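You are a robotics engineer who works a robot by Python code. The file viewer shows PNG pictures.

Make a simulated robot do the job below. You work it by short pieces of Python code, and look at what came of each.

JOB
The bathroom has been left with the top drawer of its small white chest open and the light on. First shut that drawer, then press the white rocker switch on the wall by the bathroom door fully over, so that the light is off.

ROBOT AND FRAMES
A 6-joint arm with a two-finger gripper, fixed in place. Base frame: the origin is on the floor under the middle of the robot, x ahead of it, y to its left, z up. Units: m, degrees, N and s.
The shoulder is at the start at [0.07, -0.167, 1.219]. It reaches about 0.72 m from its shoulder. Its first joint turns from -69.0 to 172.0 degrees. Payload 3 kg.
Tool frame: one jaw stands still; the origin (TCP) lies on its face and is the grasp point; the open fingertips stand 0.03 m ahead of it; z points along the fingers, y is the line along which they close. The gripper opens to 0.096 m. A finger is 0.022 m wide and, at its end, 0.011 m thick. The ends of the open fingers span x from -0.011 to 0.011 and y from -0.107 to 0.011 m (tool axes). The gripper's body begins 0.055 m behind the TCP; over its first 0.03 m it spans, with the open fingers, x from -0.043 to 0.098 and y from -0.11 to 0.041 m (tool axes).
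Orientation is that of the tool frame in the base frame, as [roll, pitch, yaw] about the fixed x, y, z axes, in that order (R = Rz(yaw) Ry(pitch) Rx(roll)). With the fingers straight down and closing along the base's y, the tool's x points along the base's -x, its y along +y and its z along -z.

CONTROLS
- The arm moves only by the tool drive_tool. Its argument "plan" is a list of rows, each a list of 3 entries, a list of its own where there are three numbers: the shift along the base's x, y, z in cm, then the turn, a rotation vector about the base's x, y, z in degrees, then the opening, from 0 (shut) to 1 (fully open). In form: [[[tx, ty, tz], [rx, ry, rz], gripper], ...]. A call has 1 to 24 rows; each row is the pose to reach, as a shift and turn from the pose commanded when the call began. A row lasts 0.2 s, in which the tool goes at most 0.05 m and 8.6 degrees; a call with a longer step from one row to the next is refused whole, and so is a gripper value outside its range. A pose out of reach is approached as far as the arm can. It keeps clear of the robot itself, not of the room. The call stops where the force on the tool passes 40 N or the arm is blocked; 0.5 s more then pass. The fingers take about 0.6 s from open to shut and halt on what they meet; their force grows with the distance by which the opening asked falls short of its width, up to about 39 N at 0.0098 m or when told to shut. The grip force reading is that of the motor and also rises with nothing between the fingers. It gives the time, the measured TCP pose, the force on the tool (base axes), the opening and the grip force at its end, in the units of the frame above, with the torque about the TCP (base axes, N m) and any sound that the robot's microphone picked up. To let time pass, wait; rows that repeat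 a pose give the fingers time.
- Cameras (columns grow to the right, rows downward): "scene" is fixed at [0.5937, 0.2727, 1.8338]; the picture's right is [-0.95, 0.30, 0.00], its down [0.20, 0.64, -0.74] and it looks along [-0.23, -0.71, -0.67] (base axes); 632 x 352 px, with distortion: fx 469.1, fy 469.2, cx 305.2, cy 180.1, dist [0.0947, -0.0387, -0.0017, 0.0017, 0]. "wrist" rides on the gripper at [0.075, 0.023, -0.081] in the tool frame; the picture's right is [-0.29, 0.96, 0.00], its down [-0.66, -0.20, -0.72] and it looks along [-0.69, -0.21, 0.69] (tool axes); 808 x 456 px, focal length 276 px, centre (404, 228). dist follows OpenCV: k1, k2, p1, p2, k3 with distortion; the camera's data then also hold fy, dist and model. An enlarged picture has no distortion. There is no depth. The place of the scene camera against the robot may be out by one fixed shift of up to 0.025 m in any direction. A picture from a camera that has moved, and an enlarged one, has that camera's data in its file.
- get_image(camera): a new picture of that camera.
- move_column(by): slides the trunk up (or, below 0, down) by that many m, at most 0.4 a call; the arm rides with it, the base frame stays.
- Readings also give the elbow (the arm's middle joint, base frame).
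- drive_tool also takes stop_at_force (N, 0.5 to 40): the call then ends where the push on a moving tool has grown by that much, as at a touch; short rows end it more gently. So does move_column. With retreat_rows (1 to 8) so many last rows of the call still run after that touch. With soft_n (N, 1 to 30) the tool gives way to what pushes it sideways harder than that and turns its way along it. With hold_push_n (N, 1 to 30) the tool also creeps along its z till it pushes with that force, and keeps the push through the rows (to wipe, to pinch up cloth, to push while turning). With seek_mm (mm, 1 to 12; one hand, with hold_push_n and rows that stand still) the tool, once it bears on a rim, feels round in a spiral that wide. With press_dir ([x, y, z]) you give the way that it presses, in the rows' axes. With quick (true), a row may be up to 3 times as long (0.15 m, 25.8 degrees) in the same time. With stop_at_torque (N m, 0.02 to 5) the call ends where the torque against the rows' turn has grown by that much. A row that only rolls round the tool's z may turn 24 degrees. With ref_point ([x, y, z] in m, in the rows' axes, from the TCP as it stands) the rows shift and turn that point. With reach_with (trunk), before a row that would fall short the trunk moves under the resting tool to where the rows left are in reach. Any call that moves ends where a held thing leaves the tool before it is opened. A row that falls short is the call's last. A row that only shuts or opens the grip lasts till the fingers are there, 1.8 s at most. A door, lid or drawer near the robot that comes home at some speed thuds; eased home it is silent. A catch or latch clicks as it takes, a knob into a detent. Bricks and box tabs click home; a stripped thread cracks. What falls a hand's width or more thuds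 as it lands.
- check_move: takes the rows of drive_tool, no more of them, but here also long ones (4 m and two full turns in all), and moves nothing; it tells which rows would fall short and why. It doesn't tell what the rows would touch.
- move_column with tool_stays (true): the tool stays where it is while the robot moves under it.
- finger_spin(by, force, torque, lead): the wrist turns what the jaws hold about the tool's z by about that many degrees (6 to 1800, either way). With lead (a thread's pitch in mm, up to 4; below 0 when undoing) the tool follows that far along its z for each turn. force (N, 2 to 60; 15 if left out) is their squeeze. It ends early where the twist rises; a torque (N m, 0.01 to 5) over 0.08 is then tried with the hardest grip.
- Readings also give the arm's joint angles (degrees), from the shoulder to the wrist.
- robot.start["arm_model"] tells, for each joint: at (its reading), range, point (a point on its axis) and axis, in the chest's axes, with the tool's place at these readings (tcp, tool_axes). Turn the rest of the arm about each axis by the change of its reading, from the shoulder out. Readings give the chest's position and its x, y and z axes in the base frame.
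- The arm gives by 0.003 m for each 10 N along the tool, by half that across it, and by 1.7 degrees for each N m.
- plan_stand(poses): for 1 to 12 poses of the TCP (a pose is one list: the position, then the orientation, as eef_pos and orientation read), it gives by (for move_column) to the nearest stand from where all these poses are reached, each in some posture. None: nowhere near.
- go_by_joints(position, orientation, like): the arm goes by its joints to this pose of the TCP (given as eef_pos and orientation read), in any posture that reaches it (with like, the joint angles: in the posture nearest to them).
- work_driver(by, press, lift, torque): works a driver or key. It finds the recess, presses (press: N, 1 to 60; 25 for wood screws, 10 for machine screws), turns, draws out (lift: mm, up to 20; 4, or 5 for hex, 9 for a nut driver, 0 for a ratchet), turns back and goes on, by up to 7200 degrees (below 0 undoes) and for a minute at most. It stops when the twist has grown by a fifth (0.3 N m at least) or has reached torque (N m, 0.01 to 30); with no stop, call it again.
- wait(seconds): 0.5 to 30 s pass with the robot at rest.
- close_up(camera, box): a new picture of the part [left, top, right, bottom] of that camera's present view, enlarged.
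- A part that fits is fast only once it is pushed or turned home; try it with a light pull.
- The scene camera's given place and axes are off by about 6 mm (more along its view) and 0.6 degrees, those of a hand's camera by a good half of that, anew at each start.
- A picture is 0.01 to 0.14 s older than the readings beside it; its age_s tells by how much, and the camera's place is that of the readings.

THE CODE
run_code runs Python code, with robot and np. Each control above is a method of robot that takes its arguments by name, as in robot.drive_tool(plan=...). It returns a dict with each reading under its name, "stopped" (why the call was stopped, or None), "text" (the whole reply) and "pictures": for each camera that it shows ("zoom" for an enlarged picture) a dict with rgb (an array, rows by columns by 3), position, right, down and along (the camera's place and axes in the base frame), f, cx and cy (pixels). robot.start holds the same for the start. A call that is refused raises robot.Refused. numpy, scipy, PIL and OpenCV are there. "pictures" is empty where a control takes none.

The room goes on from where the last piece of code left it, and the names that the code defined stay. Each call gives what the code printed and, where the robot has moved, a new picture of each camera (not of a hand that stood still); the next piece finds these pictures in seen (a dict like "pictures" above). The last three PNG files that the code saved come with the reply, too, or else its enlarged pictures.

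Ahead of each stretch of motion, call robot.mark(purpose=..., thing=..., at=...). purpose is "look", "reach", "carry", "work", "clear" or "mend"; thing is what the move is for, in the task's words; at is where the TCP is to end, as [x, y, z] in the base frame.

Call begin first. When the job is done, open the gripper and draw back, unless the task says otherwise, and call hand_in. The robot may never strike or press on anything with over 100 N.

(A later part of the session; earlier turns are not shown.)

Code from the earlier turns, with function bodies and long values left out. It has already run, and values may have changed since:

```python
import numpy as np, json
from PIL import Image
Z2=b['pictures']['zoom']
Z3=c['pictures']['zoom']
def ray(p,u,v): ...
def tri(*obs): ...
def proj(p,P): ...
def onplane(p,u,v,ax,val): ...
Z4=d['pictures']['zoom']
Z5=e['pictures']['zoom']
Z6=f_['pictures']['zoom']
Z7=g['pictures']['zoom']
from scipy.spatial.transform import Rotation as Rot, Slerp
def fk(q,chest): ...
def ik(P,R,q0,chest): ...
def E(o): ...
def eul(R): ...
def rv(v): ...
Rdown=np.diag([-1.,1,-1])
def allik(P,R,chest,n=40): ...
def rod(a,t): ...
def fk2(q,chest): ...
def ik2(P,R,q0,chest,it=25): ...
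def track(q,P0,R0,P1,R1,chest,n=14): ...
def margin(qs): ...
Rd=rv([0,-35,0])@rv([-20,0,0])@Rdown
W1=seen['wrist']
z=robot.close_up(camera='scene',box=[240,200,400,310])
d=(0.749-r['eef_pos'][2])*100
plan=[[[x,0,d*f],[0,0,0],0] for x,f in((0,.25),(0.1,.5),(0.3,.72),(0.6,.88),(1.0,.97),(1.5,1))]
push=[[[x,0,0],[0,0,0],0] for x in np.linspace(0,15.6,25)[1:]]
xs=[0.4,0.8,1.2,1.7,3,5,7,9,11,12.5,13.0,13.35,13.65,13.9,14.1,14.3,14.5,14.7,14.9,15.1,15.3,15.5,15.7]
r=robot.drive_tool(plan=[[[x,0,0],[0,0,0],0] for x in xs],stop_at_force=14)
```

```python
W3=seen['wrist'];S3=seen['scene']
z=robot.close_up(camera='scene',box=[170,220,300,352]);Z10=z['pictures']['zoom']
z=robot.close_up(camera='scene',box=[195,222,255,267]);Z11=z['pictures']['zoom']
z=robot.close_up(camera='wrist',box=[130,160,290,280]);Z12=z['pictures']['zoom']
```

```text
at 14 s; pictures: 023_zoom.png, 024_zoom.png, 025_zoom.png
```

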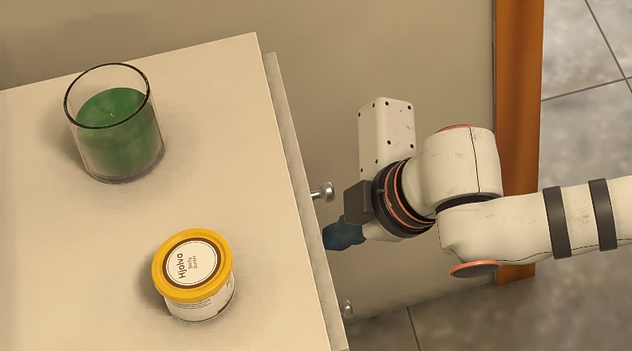

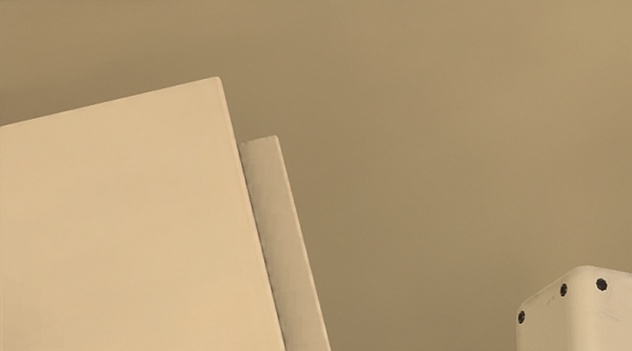

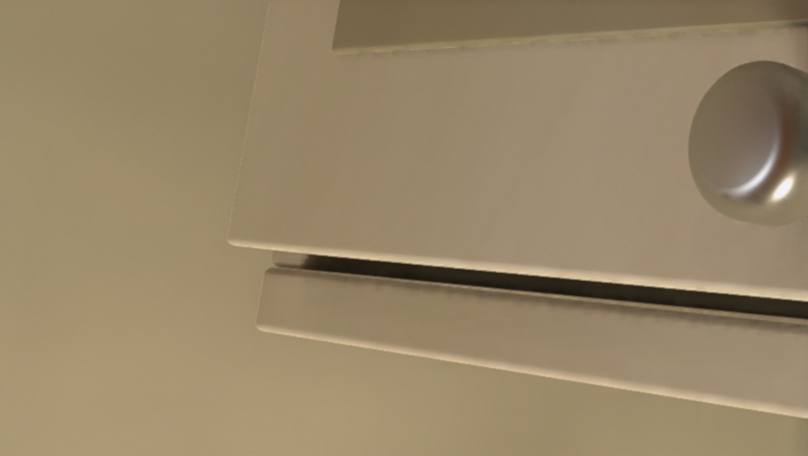

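```python
z=robot.close_up(camera='scene',box=[215,280,275,345]);Z13=z['pictures']['zoom']
for y in(-0.50,-0.51,-0.52):
    print(y,onplane(Z10,329,190,1,y),onplane(Z10,348,308,1,y))
print('front corner now',onplane(Z11,277,135,2,0.7497),onplane(Z11,242,143,2,0.7497),'top',onplane(Z11,219,76,2,0.7696))
print('start',onplane(Z6,262,39,2,0.7497),onplane(Z6,250,42,2,0.7497),onplane(Z6,142,44,2,0.7696))
Image.fromarray(Z7['rgb'][0:300,560:808]).resize((992,1200),Image.LANCZOS).save('z7.png')
Image.fromarray(Z13['rgb']).resize((1264,702),Image.LANCZOS).save('z13.png')
```

```text
-0.5 [ 0.5346 -0.5     0.742 ] [ 0.5344 -0.5     0.5102]
-0.51 [ 0.5339 -0.51    0.7278] [ 0.5336 -0.51    0.4931]
-0.52 [ 0.5331 -0.52    0.7137] [ 0.5328 -0.52    0.476 ]
front corner now [ 0.5547 -0.6936  0.7497] [ 0.5683 -0.6937  0.7497] top [ 0.5715 -0.7122  0.7696]
start [ 0.4339 -0.6934  0.7497] [ 0.4486 -0.6931  0.7497] [ 0.5714 -0.7105  0.7696]
at 14 s; pictures: z7.png, z13.png
```

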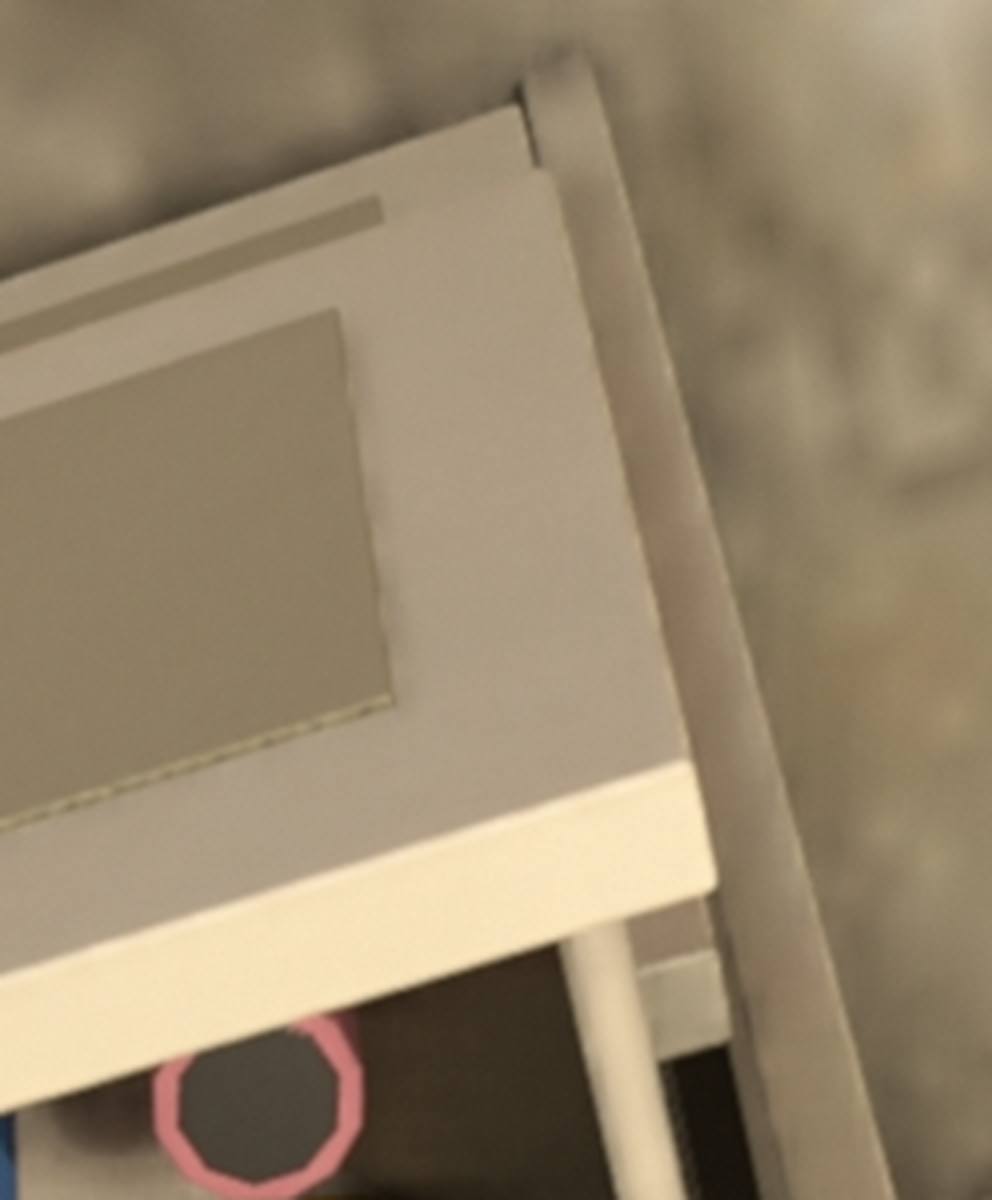

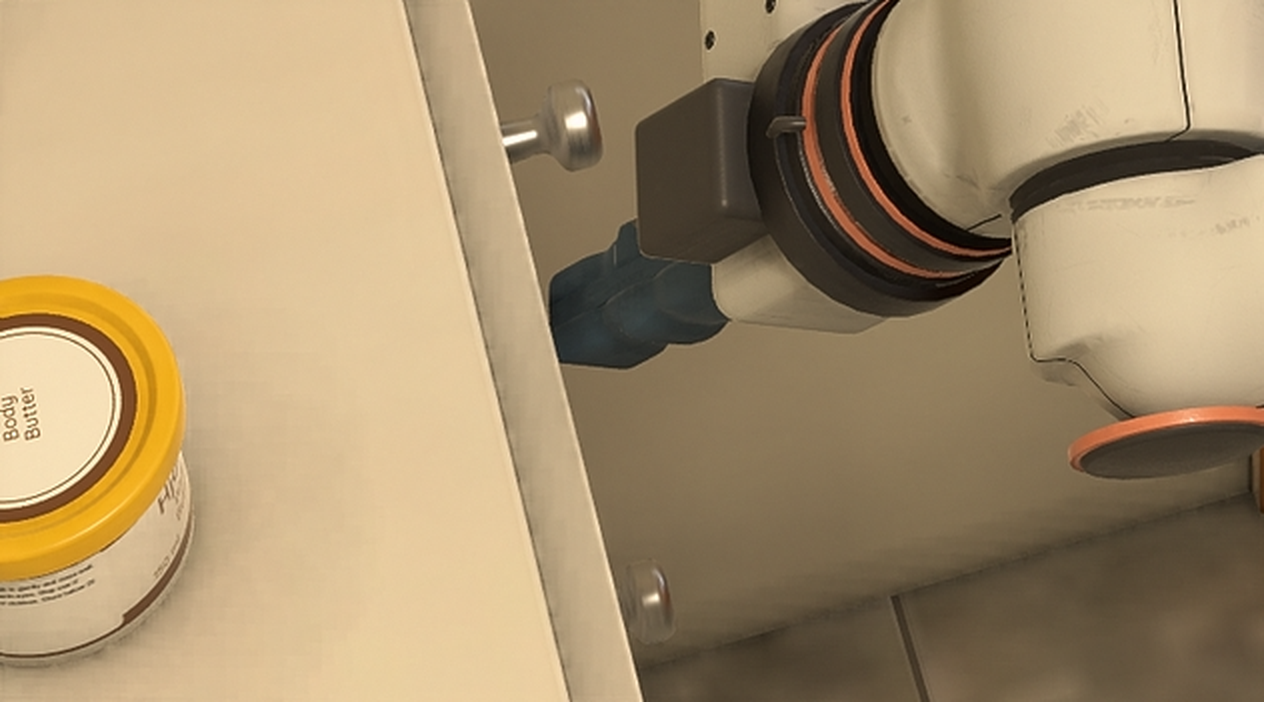

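```python
Pn=np.array(r['eef_pos']);qn=np.array(r['joint angles']);chn=np.array(r['chest position'])
Rs=rv([0,0,18])@rv([-78,0,0])@Rdown@rv([0,0,20])
cs=np.array([[sx*0.011,sy*0.011,0.03] for sx in(-1,1) for sy in(-1,1)])@Rs.T
print(Rs.round(3));print(cs.round(4));lead=cs[cs[:,1].argmin()]
C=np.array([0.447,-0.725,1.117])-lead;print(C)
c1=Pn+[-0.10,0,0.03];c2=C+[0.03,0.16,-0.02]
w=Rot.from_matrix(Rs@Rd.T).as_rotvec()
N=20;plan=[];q=qn
for k in range(1,N+1):
    u=k/N;t=0.35*u+0.65*(3*u*u-2*u**3)
    P=(1-t)**3*Pn+3*(1-t)**2*t*c1+3*(1-t)*t*t*c2+t**3*C
    f=3*t*t-2*t**3
    R=Rot.from_rotvec(w*f).as_matrix()@Rd
    q,e,sv=ik2(P,R,q,chn);print(P.round(3),q.round(0),round(e,4),round(sv,3),fk2(q,chn)[2][2].round(2))
    plan.append([((P-Pn)*100).tolist(),np.degrees(w*f).tolist(),0])
print(np.linalg.norm(np.diff([p[0] for p in plan],axis=0),axis=1).max(),np.linalg.norm(np.diff([p[1] for p in plan],axis=0),axis=1).max())
print(track(q,C,Rs,C+[0,-0.05,0],Rs,chn,4))
print(robot.check_move(plan=plan+[[(np.array(plan[-1][0])+[0,-5.2,0]).tolist(),plan[-1][1],0]])['text'])
```

```text
[[-0.916  0.265  0.302]
 [-0.223  0.292 -0.93 ]
 [-0.335 -0.919 -0.208]]
[[ 0.0162 -0.0287  0.0076]
 [ 0.0221 -0.0223 -0.0127]
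 [-0.0039 -0.0336  0.0002]
 [ 0.0019 -0.0272 -0.02  ]]
[ 0.45091847 -0.69143502  1.11680662]
[ 0.52  -0.444  0.75 ] [ 19.  23.   0.  63.   3. -48.   4.] 0.0 0.077 [ 0.17 -0.27  0.93]
[ 0.512 -0.445  0.755] [ 16.  24.   0.  67.   3. -50.   5.] 0.0 0.08 [ 0.16 -0.27  0.93]
[ 0.503 -0.447  0.763] [ 14.  25.   0.  72.   3. -52.   7.] 0.0 0.083 [ 0.15 -0.28  0.93]
[ 0.494 -0.449  0.775] [ 11.  27.   0.  77.   3. -54.   8.] 0.0 0.085 [ 0.14 -0.29  0.93]
[ 0.485 -0.454  0.791] [  8.  29.   0.  82.   2. -58.  10.] 0.0 0.086 [ 0.13 -0.29  0.93]
[ 0.477 -0.46   0.813] [  7.  31.   0.  87.   0. -62.  11.] 0.0 0.085 [ 0.12 -0.3   0.93]
[ 0.471 -0.468  0.839] [  6.  33.   0.  91.  -2. -66.  12.] 0.0 0.08 [ 0.12 -0.31  0.93]
[ 0.467 -0.479  0.869] [  6.  35.   0.  94.  -4. -70.  12.] 0.0 0.074 [ 0.12 -0.32  0.94]
[ 0.464 -0.492  0.902] [  7.  38.   0.  96.  -6. -74.  10.] 0.0 0.068 [ 0.12 -0.33  0.95]
[ 0.463 -0.508  0.936] [ 10.  40.   0.  96.  -8. -77.   8.] 0.0 0.063 [ 0.13 -0.34  0.96]
[ 0.462 -0.525  0.97 ] [ 13.  42.   0.  95. -10. -78.   5.] 0.0 0.06 [ 0.14 -0.34  0.97]
[ 0.462 -0.545  1.002] [ 16.  44.   0.  93. -13. -79.   2.] 0.0 0.059 [ 0.15 -0.35  0.98]
[ 0.462 -0.566  1.031] [ 20.  46.   0.  89. -15. -77.  -1.] 0.0 0.058 [ 0.16 -0.35  0.99]
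[ 0.461 -0.587  1.057] [ 24.  47.   0.  85. -17. -75.  -4.] 0.0 0.058 [ 0.17 -0.36  1.  ]
[ 0.461 -0.609  1.077] [ 27.  48.   0.  81. -18. -72.  -7.] 0.0 0.057 [ 0.17 -0.36  1.01]
[ 0.459 -0.63   1.093] [ 31.  50.   0.  76. -19. -68.  -9.] 0.0 0.057 [ 0.18 -0.37  1.02]
[ 0.457 -0.649  1.104] [ 34.  50.   0.  71. -20. -65. -10.] 0.0 0.056 [ 0.19 -0.37  1.03]
[ 0.455 -0.667  1.111] [ 37.  51.   0.  66. -21. -61. -11.] 0.0 0.054 [ 0.19 -0.37  1.03]
[ 0.453 -0.681  1.115] [ 39.  51.   0.  62. -21. -58. -12.] 0.0 0.053 [ 0.19 -0.37  1.04]
[ 0.451 -0.691  1.117] [ 41.  52.   0.  59. -21. -56. -13.] 0.0 0.051 [ 0.2  -0.37  1.05]
3.8213528545233983 5.353504986954232
(array([ 59.8552759 ,  49.43591956,   0.        ,  31.75430747,
       -31.93575137, -38.0144169 , -14.66760899]), array([[ 40.99644156,  51.61135466,   0.        ,  59.06043745,
        -21.18171069, -55.52049288, -13.07772426],
       [ 44.4032282 ,  51.19610655,   0.        ,  53.88642219,
        -22.47376924, -51.95102433, -13.96515749],
       [ 48.4627934 ,  50.67723466,   0.        ,  47.94380867,
        -24.35869273, -48.00430682, -14.75131393],
       [ 53.42281209,  50.07771868,   0.        ,  40.85595687,
        -27.19749337, -43.49561552, -15.19694581],
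       [ 59.8552759 ,  49.43591956,   0.        ,  31.75430747,
        -31.93575137, -38.0144169 , -14.66760899]]), np.float64(0.028483943535515095))
every row is in reach
at 14 s; pictures: scene, wrist
```

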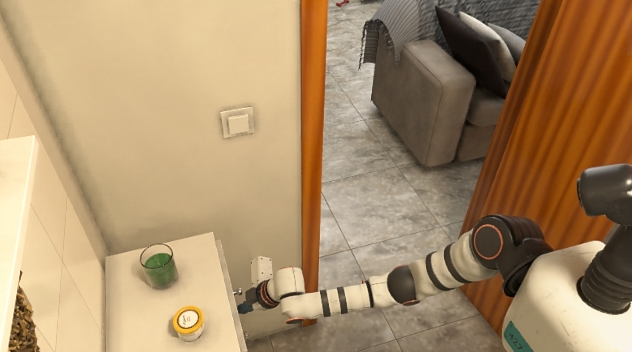

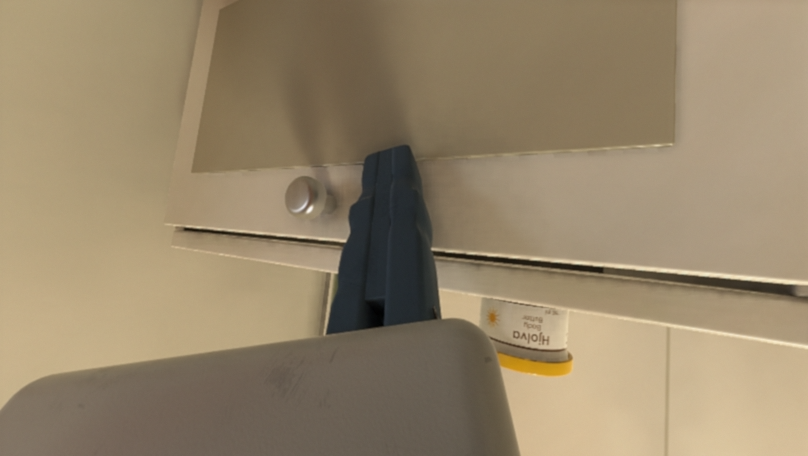

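```python
robot.mark(purpose='reach',thing='white rocker switch',at=C.round(3).tolist())
r=robot.drive_tool(plan=plan);print(r['text'])
z=robot.close_up(camera='wrist',box=[270,70,510,290]);Z14=z['pictures']['zoom']
z=robot.close_up(camera='scene',box=[205,95,285,155]);Z15=z['pictures']['zoom']
```

```text
clock: 18.0
eef_pos: [0.452, -0.6934, 1.1175]
orientation: [-103.1, 19.6, -166.2]
wrist_force: [0.5, -0.3, 0.2]
ft_torque: [0.01, 0.0, 0.0]
finger_gap: 0.0
grip_force: 26.6
joint angles: [40.8, 51.9, 0.0, 60.5, -20.4, -56.6, -13.8]
elbow: [0.1983, -0.371, 1.0446]
joints allow a turn about the tool's z of: [180.0, -150.0]
trunk travel left (down, up): [-0.726, 0.214]
chest position: [0.0005, -0.003, 1.1496]
chest axes: [[1.0, 0.0, -0.0005], [0.0, 1.0, 0.0031], [0.0005, -0.0031, 1.0]]
at 18 s; pictures: scene, wrist, 030_zoom.png, 031_zoom.png
```

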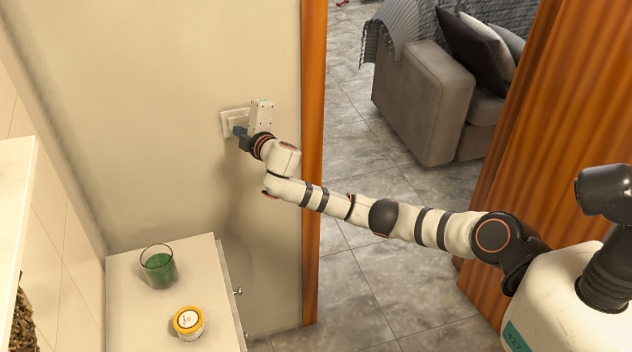

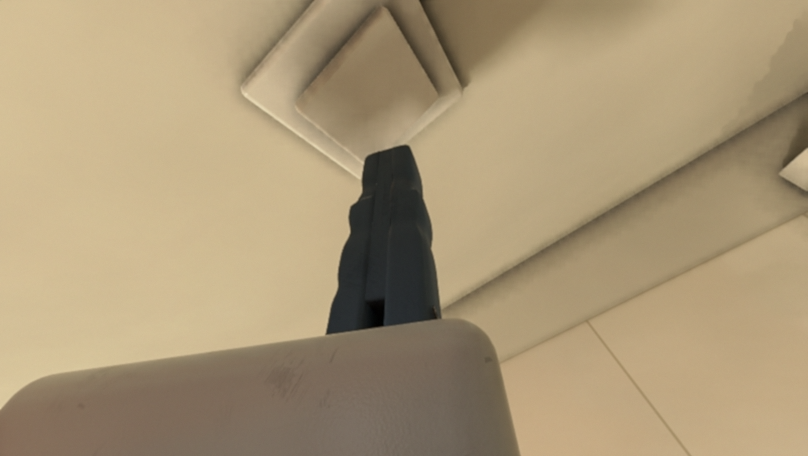

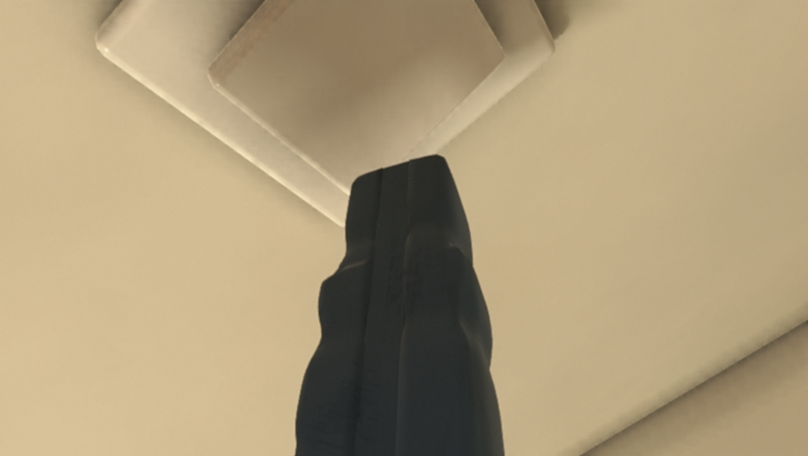

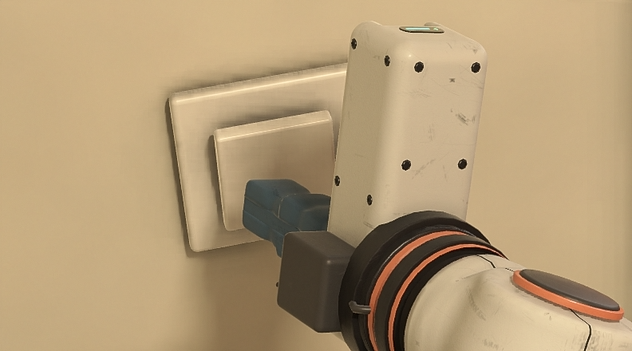

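```python
W4=seen['wrist'];S4=seen['scene']
z=robot.close_up(camera='wrist',box=[230,0,480,180]);Z16=z['pictures']['zoom']
print('plate top -x',tri((Z5,410,54),(Z14,102,50)))
print('plate bot +x',tri((Z5,191,295),(Z14,553,52),(Z4,473,187)),tri((Z14,553,52),(Z4,473,187)))
print('rocker top -x',tri((Z5,376,121),(Z14,216,85)))
print('rocker bot +x',tri((Z5,236,267),(Z14,504,57),(Z4,441,186)),tri((Z14,504,57),(Z4,441,186)))
print('rocker bot -x',tri((Z5,384,241),(W4,385,6)))
Pn=np.array(r['eef_pos']);Rn=E(r['orientation'])
for sx in(-1,1):
  for sy in(-1,1):
    P=Pn+Rn@[sx*.011,sy*.011,.03];print(sx,sy,P.round(4),proj(Z14,P).round(0),proj(Z15,P).round(0))
for y in(-0.756,-0.761,-0.766):print(y,onplane(Z14,216,85,1,y),onplane(Z14,349,195,1,y))
```

```text
plate top -x (array([ 0.4081, -0.7688,  1.145 ]), [0.0002, 0.0002])
plate bot +x (array([ 0.4911, -0.7714,  1.0599]), [0.0013, 0.0017, 0.0027]) (array([ 0.4859, -0.7653,  1.0623]), [0.0013, 0.0013])
rocker top -x (array([ 0.4241, -0.7551,  1.1301]), [0.0002, 0.0002])
rocker bot +x (array([ 0.4752, -0.7642,  1.0732]), [0.0013, 0.0016, 0.0026]) (array([ 0.471 , -0.759 ,  1.0749]), [0.0013, 0.0013])
rocker bot -x (array([ 0.4237, -0.7656,  1.0732]), [0.0004, 0.0004])
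-1 -1 [ 0.4684 -0.722   1.1249] [395. 259.] [251. 188.]
-1 1 [ 0.4741 -0.7155  1.1047] [481. 238.] [245. 236.]
1 -1 [ 0.4482 -0.727   1.1175] [362. 185.] [295. 187.]
1 1 [ 0.454  -0.7204  1.0973] [457. 159.] [289. 235.]
-0.756 [ 0.4243 -0.756   1.1305] [ 0.4718 -0.756   1.1309]
-0.761 [ 0.4266 -0.761   1.1321] [ 0.4759 -0.761   1.1326]
-0.766 [ 0.4289 -0.766   1.1338] [ 0.48   -0.766   1.1343]
at 18 s; pictures: 033_zoom.png
```

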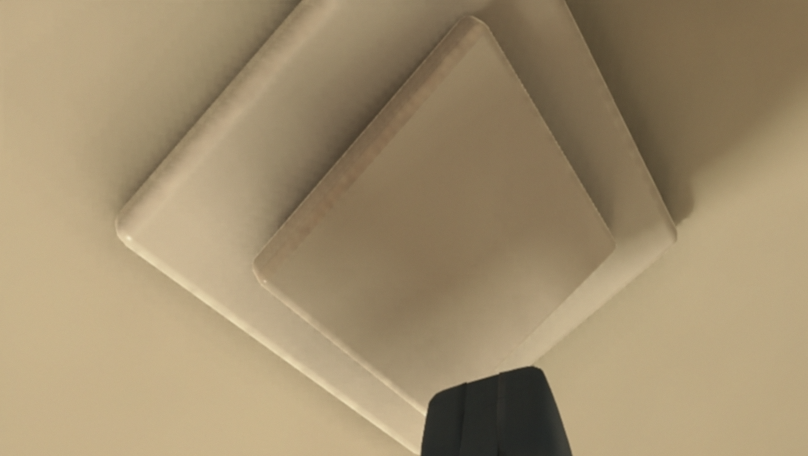

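```python
robot.mark(purpose='work',thing='white rocker switch',at=[0.451,-0.730,1.121])
ys=[0.5,1.0,1.5,2.0,2.4,2.65,2.85]+list(np.arange(3.0,4.81,0.15))
plan=[[[-0.1*min(1,y/2),-float(y),0.4*min(1,y/2)],[0,0,0],0] for y in ys]
r=robot.drive_tool(plan=plan,stop_at_force=8);print(r['text'])
z=robot.close_up(camera='wrist',box=[230,0,500,240]);Z17=z['pictures']['zoom']
z=robot.close_up(camera='scene',box=[205,95,285,155]);Z18=z['pictures']['zoom']
```

```text
clock: 20.9
eef_pos: [0.4538, -0.7213, 1.12]
orientation: [-103.1, 19.5, -166.2]
wrist_force: [0.1, 3.8, 0.8]
ft_torque: [-0.04, 0.01, -0.02]
finger_gap: 0.0
grip_force: 27.2
joint angles: [51.2, 50.3, 0.0, 46.3, -24.8, -47.4, -16.6]
elbow: [0.2192, -0.368, 1.0637]
joints allow a turn about the tool's z of: [180.0, -150.0]
trunk travel left (down, up): [-0.726, 0.214]
chest position: [0.0006, -0.0025, 1.1493]
chest axes: [[1.0, -0.0001, -0.0005], [0.0001, 1.0, 0.0017], [0.0005, -0.0017, 1.0]]
heard: click
stopped in row 12: the force on the tool changed by as much as was asked; the commanded pose now lies on the row's line, as far along as the tool got
at 21 s; pictures: scene, wrist, 035_zoom.png, 036_zoom.png
```

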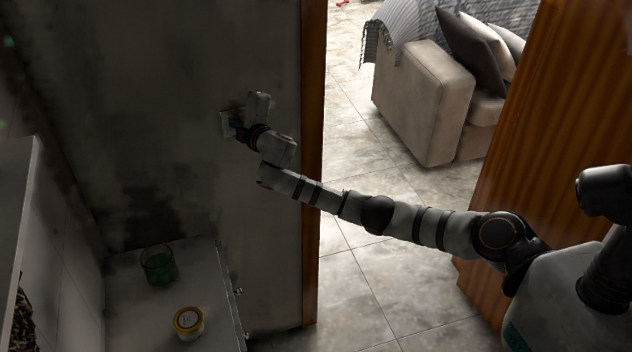

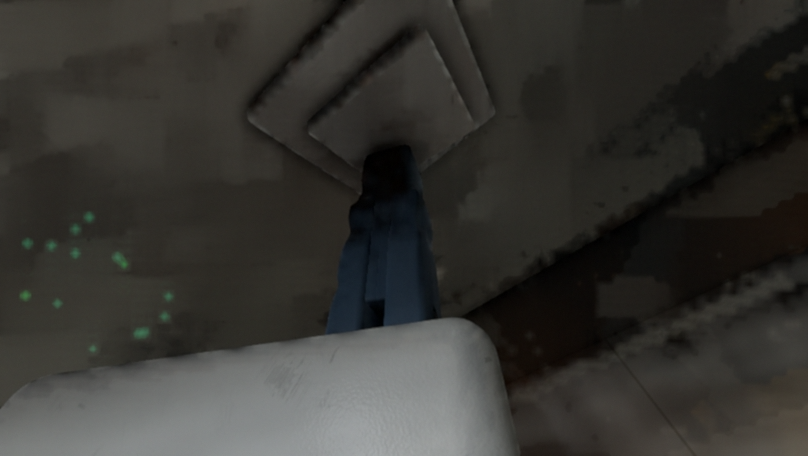

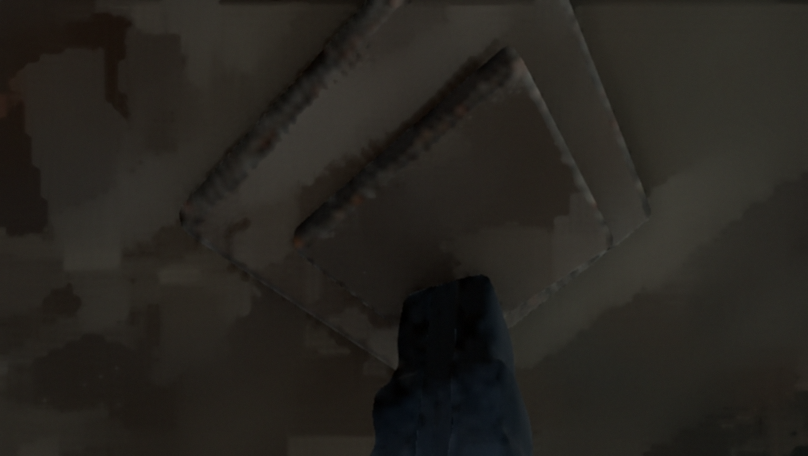

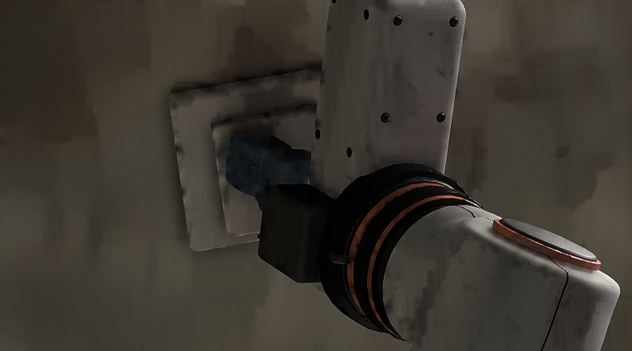

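```python
def tilt(p,pl1,pl2,rt,rb):
    # place the plate by its diagonal, then the rocker's -x edge
    a1=onplane(p,*pl1,1,-0.765);a2=onplane(p,*pl2,1,-0.765);c=(a1+a2)/2;wd=abs(a2[0]-a1[0])
    x=c[0]-wd*0.051/0.083/2
    t=onplane(p,*rt,0,x);b=onplane(p,*rb,0,x)
    return a1,a2,t,b,np.degrees(np.arctan2(t[1]-b[1],t[2]-b[2])).round(1)
print('before',tilt(Z16,(124,240),(676,238),(260,278),(484,22)))
print('after',tilt(Z17,(187,226),(650,213),(299,248),(520,58)))
for n,p in(('a.png',Z17),('b.png',Z18)):
    Image.fromarray((255*np.clip(p['rgb']/110,0,1)**0.8).astype('uint8')).save(n)
```

```text
before (array([ 0.407 , -0.765 ,  1.1437]), array([ 0.4869, -0.765 ,  1.0614]), array([ 0.4224, -0.7533,  1.1294]), array([ 0.4224, -0.7605,  1.074 ]), np.float64(7.4))
after (array([ 0.4062, -0.765 ,  1.144 ]), array([ 0.4867, -0.765 ,  1.0614]), array([ 0.4217, -0.7583,  1.1306]), array([ 0.4217, -0.7528,  1.0753]), np.float64(-5.7))
at 21 s; pictures: a.png, b.png
```

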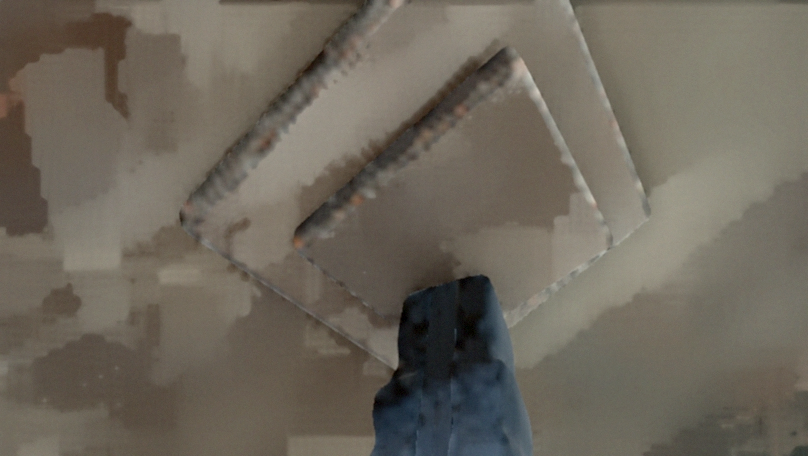

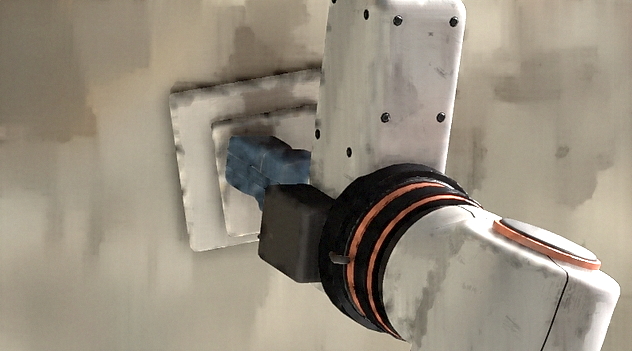

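```python
Pn=np.array(r['eef_pos'])
plan=[[[0,y,0],[0,0,0],g] for y,g in((0.8,0),(2.5,0),(5,0.1),(8,0.4),(10.8,0.7),(12.8,1),(14,1))]
t=robot.check_move(plan=plan)['text'];print(t)
if 'every row' in t:
    robot.mark(purpose='clear',thing='white rocker switch',at=(Pn+[0,0.14,0]).round(3).tolist())
    r=robot.drive_tool(plan=plan);print(r['text'])
    Z19=robot.close_up(camera='scene',box=[215,100,265,145])['pictures']['zoom']
    Z20=robot.close_up(camera='scene',box=[170,220,300,352])['pictures']['zoom']
    for n,p in(('a.png',Z19),('b.png',Z20)):
        Image.fromarray((255*np.clip(p['rgb']/130,0,1)**0.8).astype('uint8')).save(n)
```

```text
every row is in reach
clock: 22.8
eef_pos: [0.4525, -0.5842, 1.1207]
orientation: [-102.7, 19.4, -166.1]
wrist_force: [-0.3, -0.6, -0.1]
ft_torque: [-0.04, 0.0, -0.01]
finger_gap: 0.0954
grip_force: 0.1
joint angles: [29.2, 47.4, 0.0, 88.5, -23.3, -79.0, -12.3]
elbow: [0.1798, -0.3575, 1.0106]
joints allow a turn about the tool's z of: [180.0, -160.0]
trunk travel left (down, up): [-0.726, 0.214]
chest position: [-0.0004, -0.0035, 1.149]
chest axes: [[1.0, 0.0, -0.0006], [0.0, 1.0, 0.0026], [0.0006, -0.0026, 1.0]]
at 23 s; pictures: scene, wrist, a.png, b.png
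```

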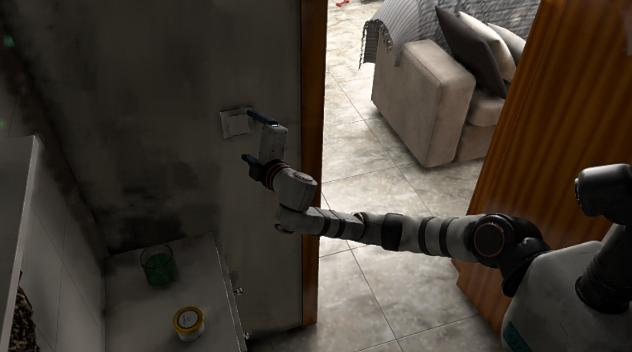

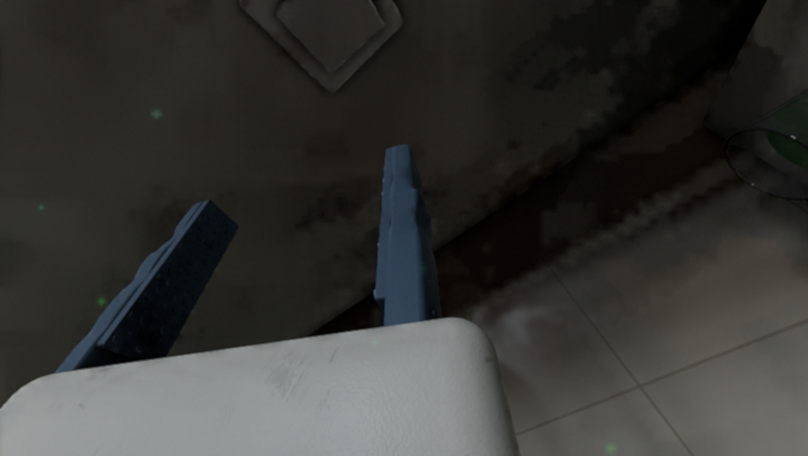

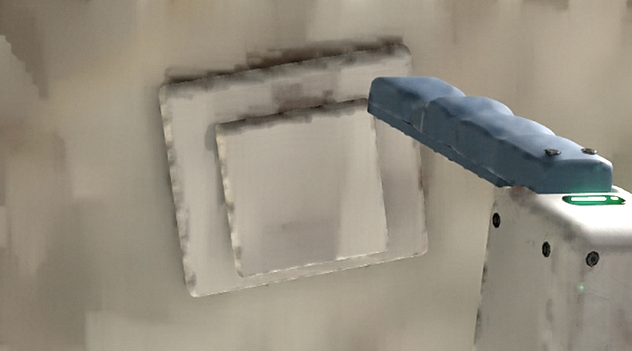

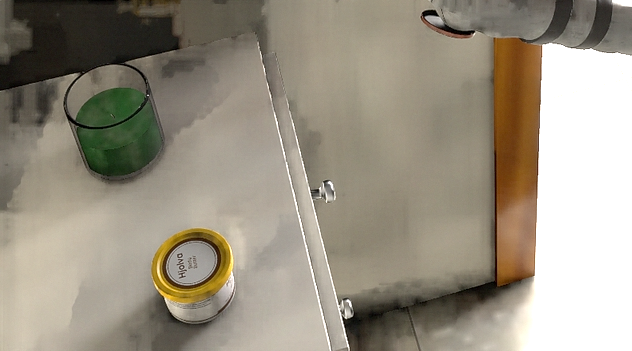

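Request:
hand_in()

```text
Handed in.
```

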